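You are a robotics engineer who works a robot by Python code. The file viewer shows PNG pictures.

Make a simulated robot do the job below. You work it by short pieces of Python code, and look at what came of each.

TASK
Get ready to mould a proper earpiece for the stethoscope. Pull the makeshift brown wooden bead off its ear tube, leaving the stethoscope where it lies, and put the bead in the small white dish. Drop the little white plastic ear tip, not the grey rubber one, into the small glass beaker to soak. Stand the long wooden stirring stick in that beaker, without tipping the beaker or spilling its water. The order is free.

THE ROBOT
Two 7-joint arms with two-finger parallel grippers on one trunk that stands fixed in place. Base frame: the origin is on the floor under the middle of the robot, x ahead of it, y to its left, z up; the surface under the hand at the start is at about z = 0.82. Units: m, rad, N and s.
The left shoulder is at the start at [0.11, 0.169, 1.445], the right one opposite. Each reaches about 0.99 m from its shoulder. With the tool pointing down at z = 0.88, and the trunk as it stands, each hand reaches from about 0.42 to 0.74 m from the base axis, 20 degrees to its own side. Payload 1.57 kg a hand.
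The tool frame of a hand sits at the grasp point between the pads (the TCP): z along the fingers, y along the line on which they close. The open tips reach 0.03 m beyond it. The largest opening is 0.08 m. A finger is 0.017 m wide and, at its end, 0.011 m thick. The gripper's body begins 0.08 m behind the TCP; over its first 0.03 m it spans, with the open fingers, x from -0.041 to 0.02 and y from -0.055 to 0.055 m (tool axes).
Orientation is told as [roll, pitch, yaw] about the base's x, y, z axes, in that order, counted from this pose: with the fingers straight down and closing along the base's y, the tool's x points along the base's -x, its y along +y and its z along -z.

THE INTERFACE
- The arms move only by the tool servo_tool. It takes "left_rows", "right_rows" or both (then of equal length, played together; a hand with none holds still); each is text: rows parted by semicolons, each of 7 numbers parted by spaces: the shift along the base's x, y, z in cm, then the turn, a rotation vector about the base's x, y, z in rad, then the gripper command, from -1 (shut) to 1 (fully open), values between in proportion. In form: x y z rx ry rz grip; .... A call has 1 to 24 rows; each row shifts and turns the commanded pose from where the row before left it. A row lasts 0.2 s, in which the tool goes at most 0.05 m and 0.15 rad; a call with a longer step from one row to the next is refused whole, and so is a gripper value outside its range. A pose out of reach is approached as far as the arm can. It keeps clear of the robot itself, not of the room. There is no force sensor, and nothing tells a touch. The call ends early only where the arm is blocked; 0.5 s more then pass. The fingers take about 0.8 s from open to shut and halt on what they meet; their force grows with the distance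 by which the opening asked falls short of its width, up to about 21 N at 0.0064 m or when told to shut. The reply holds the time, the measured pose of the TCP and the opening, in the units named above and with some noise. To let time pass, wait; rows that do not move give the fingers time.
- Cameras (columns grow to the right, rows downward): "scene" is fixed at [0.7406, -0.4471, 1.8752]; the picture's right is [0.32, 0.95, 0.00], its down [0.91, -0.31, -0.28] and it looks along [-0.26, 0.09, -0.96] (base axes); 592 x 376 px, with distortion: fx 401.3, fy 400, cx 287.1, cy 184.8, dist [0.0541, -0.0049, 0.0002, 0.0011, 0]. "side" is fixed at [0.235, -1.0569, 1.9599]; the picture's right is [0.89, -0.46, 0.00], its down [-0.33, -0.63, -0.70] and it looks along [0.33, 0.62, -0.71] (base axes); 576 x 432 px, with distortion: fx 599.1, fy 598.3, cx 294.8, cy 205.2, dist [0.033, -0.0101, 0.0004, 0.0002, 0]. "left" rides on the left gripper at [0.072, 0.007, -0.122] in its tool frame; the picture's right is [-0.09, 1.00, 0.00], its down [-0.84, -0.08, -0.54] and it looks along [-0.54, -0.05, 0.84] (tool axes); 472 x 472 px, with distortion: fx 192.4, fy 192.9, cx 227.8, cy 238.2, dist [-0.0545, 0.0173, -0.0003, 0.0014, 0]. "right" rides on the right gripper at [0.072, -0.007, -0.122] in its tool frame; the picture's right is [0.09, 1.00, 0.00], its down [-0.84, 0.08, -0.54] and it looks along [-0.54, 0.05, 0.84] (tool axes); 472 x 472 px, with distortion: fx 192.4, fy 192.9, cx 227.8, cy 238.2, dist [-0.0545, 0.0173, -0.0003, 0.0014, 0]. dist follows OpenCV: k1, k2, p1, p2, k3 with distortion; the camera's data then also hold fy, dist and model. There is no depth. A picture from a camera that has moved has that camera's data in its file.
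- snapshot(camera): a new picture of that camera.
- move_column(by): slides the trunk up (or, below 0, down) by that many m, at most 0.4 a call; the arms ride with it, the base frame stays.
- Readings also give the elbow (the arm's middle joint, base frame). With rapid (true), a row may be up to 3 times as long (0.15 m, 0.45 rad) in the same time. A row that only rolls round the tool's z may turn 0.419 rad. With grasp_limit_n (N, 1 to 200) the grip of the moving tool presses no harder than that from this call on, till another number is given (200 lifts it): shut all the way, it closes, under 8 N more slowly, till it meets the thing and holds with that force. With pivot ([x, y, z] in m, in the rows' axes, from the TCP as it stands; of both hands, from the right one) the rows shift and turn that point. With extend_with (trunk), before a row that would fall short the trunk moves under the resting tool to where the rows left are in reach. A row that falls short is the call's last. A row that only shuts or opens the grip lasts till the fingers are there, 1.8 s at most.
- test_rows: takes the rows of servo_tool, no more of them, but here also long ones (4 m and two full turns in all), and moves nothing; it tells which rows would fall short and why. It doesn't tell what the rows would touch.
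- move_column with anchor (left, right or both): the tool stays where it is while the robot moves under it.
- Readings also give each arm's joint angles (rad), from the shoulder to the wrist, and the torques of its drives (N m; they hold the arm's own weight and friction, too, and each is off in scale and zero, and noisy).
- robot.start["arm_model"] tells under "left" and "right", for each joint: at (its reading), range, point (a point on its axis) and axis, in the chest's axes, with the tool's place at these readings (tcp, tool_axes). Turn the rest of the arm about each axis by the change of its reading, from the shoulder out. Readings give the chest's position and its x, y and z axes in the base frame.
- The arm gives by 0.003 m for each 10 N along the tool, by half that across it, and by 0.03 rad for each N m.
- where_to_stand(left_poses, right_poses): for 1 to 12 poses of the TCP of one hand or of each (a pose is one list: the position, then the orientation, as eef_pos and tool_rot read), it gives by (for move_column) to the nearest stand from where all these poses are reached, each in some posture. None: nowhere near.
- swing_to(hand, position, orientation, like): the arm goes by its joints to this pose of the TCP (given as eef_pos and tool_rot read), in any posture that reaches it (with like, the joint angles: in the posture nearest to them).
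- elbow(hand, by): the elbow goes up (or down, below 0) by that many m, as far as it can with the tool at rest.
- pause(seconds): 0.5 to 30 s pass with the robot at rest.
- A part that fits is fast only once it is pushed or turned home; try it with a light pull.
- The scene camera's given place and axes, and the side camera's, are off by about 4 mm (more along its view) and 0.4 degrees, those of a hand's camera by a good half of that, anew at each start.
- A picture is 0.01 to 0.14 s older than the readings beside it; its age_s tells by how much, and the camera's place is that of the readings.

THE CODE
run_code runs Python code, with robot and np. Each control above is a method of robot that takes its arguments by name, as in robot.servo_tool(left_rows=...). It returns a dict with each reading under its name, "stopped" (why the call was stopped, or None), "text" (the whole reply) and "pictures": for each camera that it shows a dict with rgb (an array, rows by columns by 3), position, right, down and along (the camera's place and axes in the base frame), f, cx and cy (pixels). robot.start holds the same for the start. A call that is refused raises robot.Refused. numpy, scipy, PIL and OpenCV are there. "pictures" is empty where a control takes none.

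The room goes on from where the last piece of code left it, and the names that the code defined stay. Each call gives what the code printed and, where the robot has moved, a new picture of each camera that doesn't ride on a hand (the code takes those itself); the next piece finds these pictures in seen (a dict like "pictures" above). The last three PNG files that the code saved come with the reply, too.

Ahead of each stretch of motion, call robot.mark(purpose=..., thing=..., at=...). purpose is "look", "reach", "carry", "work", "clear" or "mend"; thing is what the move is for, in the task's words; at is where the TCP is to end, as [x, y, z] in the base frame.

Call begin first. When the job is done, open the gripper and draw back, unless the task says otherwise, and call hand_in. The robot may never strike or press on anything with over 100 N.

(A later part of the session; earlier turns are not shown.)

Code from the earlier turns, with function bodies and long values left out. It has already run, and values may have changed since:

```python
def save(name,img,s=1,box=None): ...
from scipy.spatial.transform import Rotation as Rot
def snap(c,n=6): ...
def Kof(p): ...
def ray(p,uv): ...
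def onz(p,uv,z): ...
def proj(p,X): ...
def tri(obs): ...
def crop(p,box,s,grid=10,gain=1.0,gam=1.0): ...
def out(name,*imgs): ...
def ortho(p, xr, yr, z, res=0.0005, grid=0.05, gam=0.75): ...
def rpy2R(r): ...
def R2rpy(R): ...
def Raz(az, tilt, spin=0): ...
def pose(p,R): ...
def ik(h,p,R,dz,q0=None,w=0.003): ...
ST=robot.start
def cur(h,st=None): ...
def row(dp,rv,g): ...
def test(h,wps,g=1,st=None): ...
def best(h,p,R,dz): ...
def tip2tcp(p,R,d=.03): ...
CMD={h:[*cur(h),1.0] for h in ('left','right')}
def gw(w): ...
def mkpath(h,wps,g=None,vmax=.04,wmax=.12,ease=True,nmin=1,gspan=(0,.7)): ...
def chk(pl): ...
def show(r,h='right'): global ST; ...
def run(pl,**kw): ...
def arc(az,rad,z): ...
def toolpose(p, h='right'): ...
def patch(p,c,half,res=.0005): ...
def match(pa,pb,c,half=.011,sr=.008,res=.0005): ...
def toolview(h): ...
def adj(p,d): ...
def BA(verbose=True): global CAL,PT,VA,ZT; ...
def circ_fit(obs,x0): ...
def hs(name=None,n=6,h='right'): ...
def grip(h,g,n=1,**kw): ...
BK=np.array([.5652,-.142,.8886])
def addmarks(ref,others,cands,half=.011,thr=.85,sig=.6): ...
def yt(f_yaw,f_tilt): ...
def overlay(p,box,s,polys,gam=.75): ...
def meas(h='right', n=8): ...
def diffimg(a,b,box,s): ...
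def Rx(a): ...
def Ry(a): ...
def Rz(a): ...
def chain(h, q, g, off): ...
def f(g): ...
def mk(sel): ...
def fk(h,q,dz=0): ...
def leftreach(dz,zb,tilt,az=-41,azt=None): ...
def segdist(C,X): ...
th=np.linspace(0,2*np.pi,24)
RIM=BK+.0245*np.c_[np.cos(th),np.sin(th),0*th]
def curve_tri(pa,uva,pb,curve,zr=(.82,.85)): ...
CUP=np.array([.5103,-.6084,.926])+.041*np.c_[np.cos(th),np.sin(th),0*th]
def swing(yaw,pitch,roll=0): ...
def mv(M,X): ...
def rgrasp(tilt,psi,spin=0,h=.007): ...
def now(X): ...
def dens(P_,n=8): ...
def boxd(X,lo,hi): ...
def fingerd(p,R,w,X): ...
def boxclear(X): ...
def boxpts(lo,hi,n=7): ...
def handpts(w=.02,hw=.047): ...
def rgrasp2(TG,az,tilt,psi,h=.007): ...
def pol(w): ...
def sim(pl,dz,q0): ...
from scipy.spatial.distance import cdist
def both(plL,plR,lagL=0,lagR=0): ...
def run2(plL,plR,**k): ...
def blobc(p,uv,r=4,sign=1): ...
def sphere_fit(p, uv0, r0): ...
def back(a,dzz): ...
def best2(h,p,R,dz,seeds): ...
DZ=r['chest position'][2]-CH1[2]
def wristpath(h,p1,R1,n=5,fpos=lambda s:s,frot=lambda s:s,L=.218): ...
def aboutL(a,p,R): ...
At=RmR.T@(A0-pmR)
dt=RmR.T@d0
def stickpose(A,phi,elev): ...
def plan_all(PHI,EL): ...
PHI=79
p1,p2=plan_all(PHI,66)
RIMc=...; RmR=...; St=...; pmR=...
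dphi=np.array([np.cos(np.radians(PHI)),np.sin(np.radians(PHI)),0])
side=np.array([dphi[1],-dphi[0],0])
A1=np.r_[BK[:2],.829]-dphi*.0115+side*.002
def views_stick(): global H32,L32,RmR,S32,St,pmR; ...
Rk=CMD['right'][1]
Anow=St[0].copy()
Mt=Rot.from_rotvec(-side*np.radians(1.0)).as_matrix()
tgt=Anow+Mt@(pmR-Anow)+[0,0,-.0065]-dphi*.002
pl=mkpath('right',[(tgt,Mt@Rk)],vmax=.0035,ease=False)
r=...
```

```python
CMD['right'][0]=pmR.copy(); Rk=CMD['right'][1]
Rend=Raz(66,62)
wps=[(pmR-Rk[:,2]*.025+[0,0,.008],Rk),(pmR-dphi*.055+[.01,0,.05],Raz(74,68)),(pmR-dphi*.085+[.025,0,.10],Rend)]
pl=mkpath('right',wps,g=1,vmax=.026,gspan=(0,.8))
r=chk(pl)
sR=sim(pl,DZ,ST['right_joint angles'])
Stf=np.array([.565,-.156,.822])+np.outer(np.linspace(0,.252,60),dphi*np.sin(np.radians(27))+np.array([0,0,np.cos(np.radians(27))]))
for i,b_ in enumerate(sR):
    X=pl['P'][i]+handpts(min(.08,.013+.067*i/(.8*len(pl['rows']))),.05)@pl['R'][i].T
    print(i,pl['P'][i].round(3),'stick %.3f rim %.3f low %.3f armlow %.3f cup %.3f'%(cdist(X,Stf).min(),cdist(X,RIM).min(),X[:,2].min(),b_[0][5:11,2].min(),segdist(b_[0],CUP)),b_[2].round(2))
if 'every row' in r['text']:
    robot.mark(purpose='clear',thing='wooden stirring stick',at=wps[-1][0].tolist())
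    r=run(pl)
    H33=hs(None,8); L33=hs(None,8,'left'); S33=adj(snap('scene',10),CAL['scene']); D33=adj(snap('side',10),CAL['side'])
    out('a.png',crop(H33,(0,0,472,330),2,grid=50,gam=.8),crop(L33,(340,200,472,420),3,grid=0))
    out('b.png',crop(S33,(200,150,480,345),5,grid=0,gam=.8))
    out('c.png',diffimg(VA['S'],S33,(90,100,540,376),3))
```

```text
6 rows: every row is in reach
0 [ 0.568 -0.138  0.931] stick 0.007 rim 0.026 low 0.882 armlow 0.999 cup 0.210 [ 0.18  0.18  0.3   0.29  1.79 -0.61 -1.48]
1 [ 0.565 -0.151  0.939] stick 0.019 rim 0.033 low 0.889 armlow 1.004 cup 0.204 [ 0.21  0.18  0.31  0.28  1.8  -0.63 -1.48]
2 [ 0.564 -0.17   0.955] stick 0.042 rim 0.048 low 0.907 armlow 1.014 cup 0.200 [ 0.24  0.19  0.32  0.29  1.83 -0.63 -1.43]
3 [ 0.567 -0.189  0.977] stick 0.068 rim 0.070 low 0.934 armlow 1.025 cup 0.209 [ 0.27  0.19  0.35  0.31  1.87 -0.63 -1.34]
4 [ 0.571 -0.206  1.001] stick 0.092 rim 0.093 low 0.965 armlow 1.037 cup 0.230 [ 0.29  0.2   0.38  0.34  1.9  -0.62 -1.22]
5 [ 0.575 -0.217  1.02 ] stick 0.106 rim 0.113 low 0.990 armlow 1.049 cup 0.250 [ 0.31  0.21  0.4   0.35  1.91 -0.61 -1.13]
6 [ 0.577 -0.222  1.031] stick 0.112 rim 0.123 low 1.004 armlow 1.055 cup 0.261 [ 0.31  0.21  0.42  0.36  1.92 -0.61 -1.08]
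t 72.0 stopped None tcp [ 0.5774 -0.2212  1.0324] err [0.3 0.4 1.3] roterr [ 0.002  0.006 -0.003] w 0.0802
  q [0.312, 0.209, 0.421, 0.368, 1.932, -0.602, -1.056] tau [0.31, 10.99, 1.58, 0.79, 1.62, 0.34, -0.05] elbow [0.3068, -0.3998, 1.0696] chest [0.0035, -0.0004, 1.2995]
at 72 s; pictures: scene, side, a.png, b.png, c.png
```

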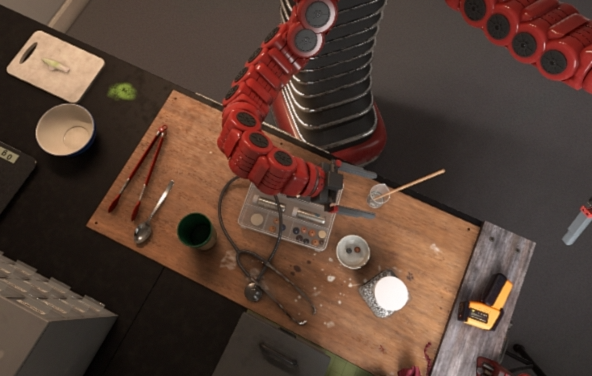

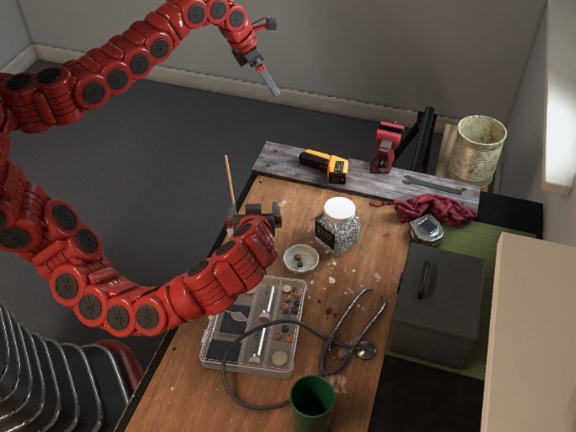

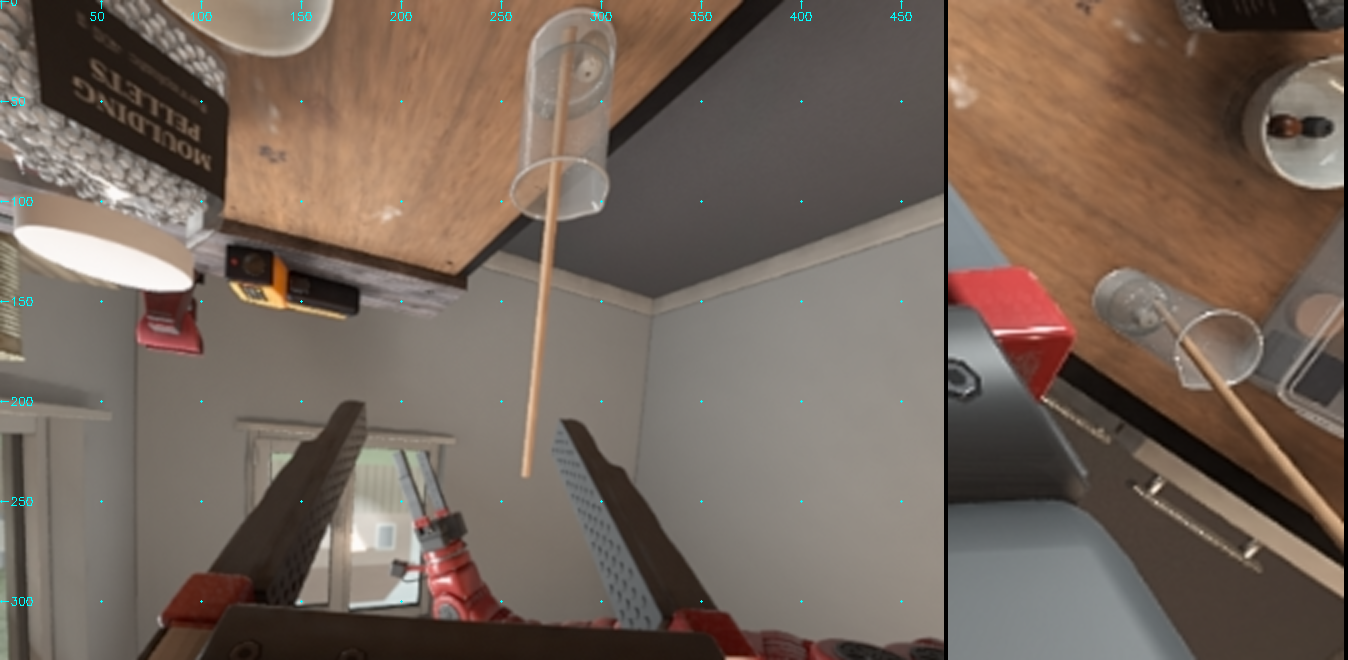

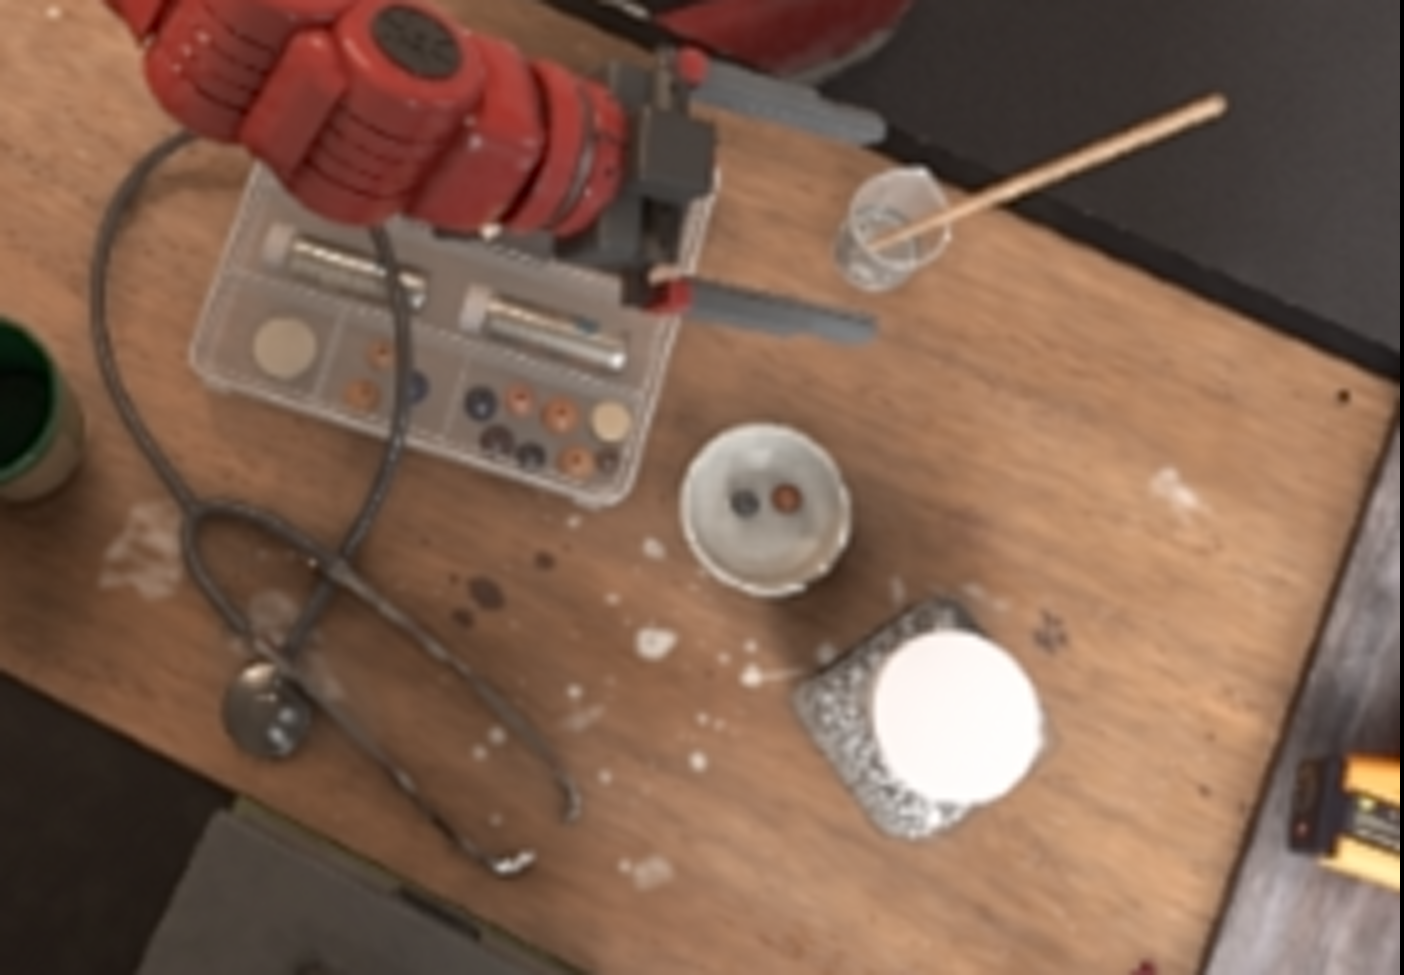

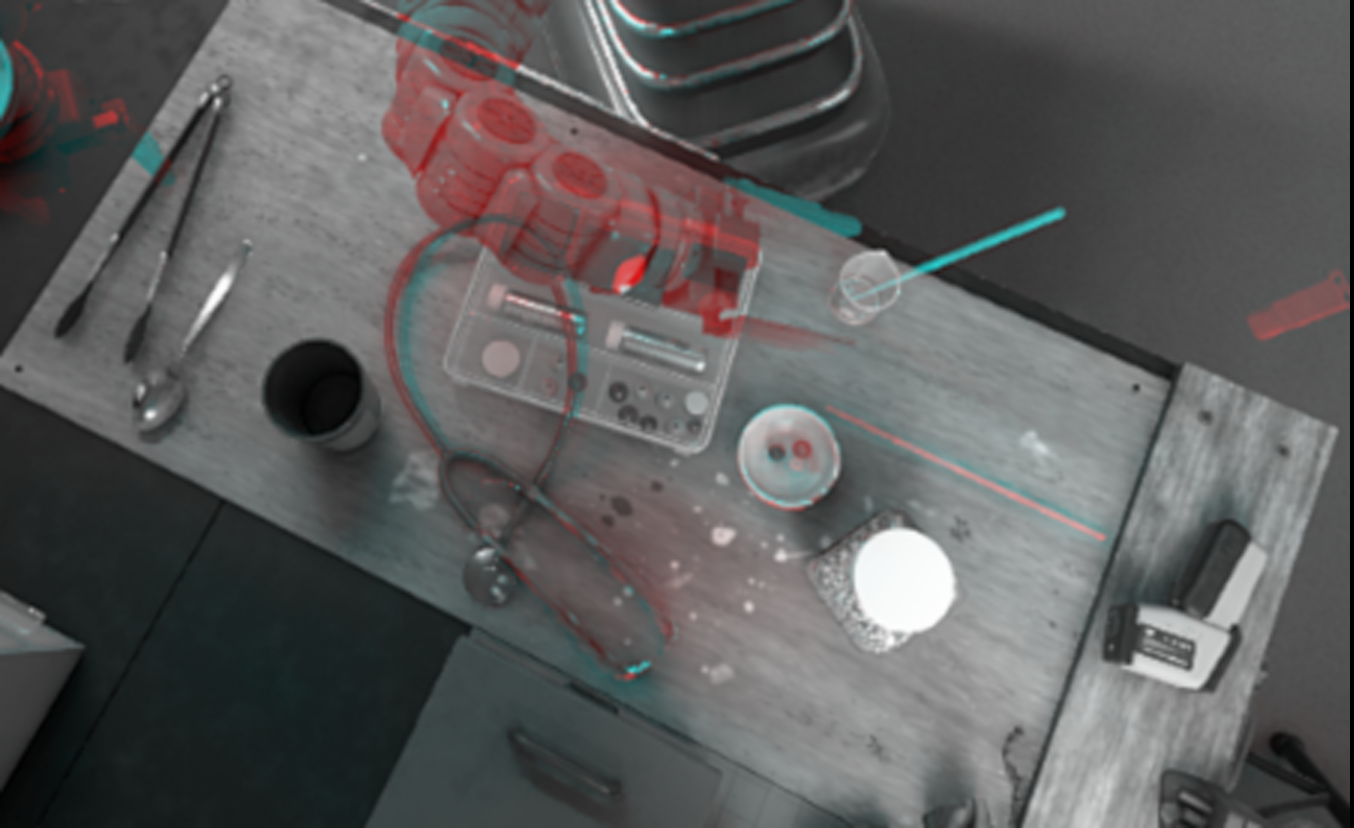

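```python
def top(p):
    im=p['rgb'][160:185,425:455,0]; m=np.clip(im-120,0,None); yy,xx=np.mgrid[160:185,425:455]; return round((m*xx).sum()/m.sum(),2),round((m*yy).sum()/m.sum(),2)
print('stick top region after release / after retreat',top(S32),top(S33))
for nm,c in {'chest':(.690,-.523,.825),'collar':(.636,-.469,.838),'Y':(.578,-.529,.825),'ear tube bend':(.79,-.458,.826),'dish':(.679,-.2546,.847),'beaker':(.565,-.142,.83),'jar':(.796,-.224,.936)}.items():
    uv,sc=match(VA['S'],S33,np.array(c),.045 if nm in('dish','jar') else .02,.016)
    print(nm,None if uv is None else ((onz(S33,uv,c[2])-c)[:2]*1000).round(1),round(sc,2))
out('a.png',crop(H33,(240,0,330,120),7,grid=0,gam=.8))
```

```text
stick top region after release / after retreat (np.float64(434.31), np.float64(174.08)) (np.float64(434.24), np.float64(174.1))
chest [-0.4  0.6] 0.88
collar [-0.   0.5] 0.75
Y [ 2.4 -2.5] 0.89
ear tube bend [-2.9 10.8] 0.66
dish [-1.7  1.4] 0.86
beaker [0.1 0.1] 0.79
jar [-0.  0.] 0.98
at 72 s; pictures: a.png
```

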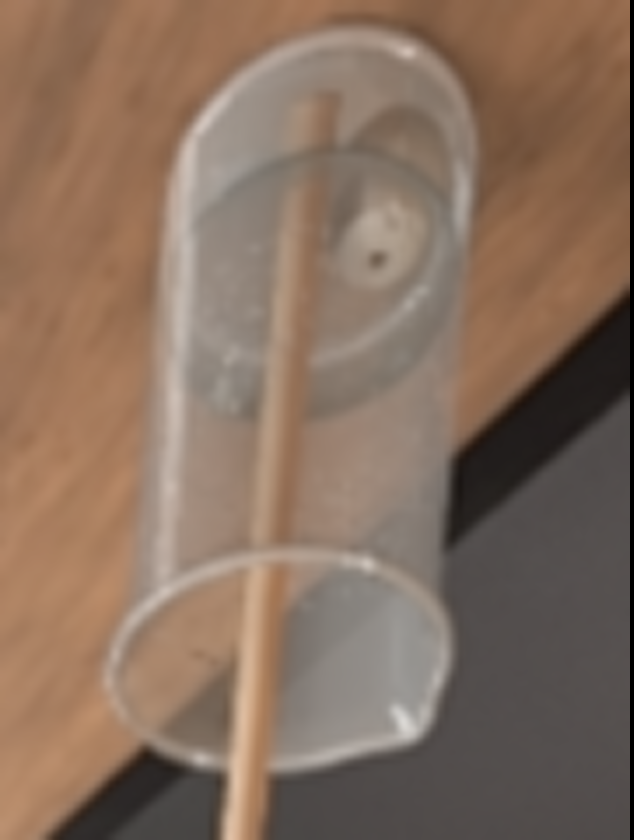

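Request:
hand_in()

```text
Handed in.
```

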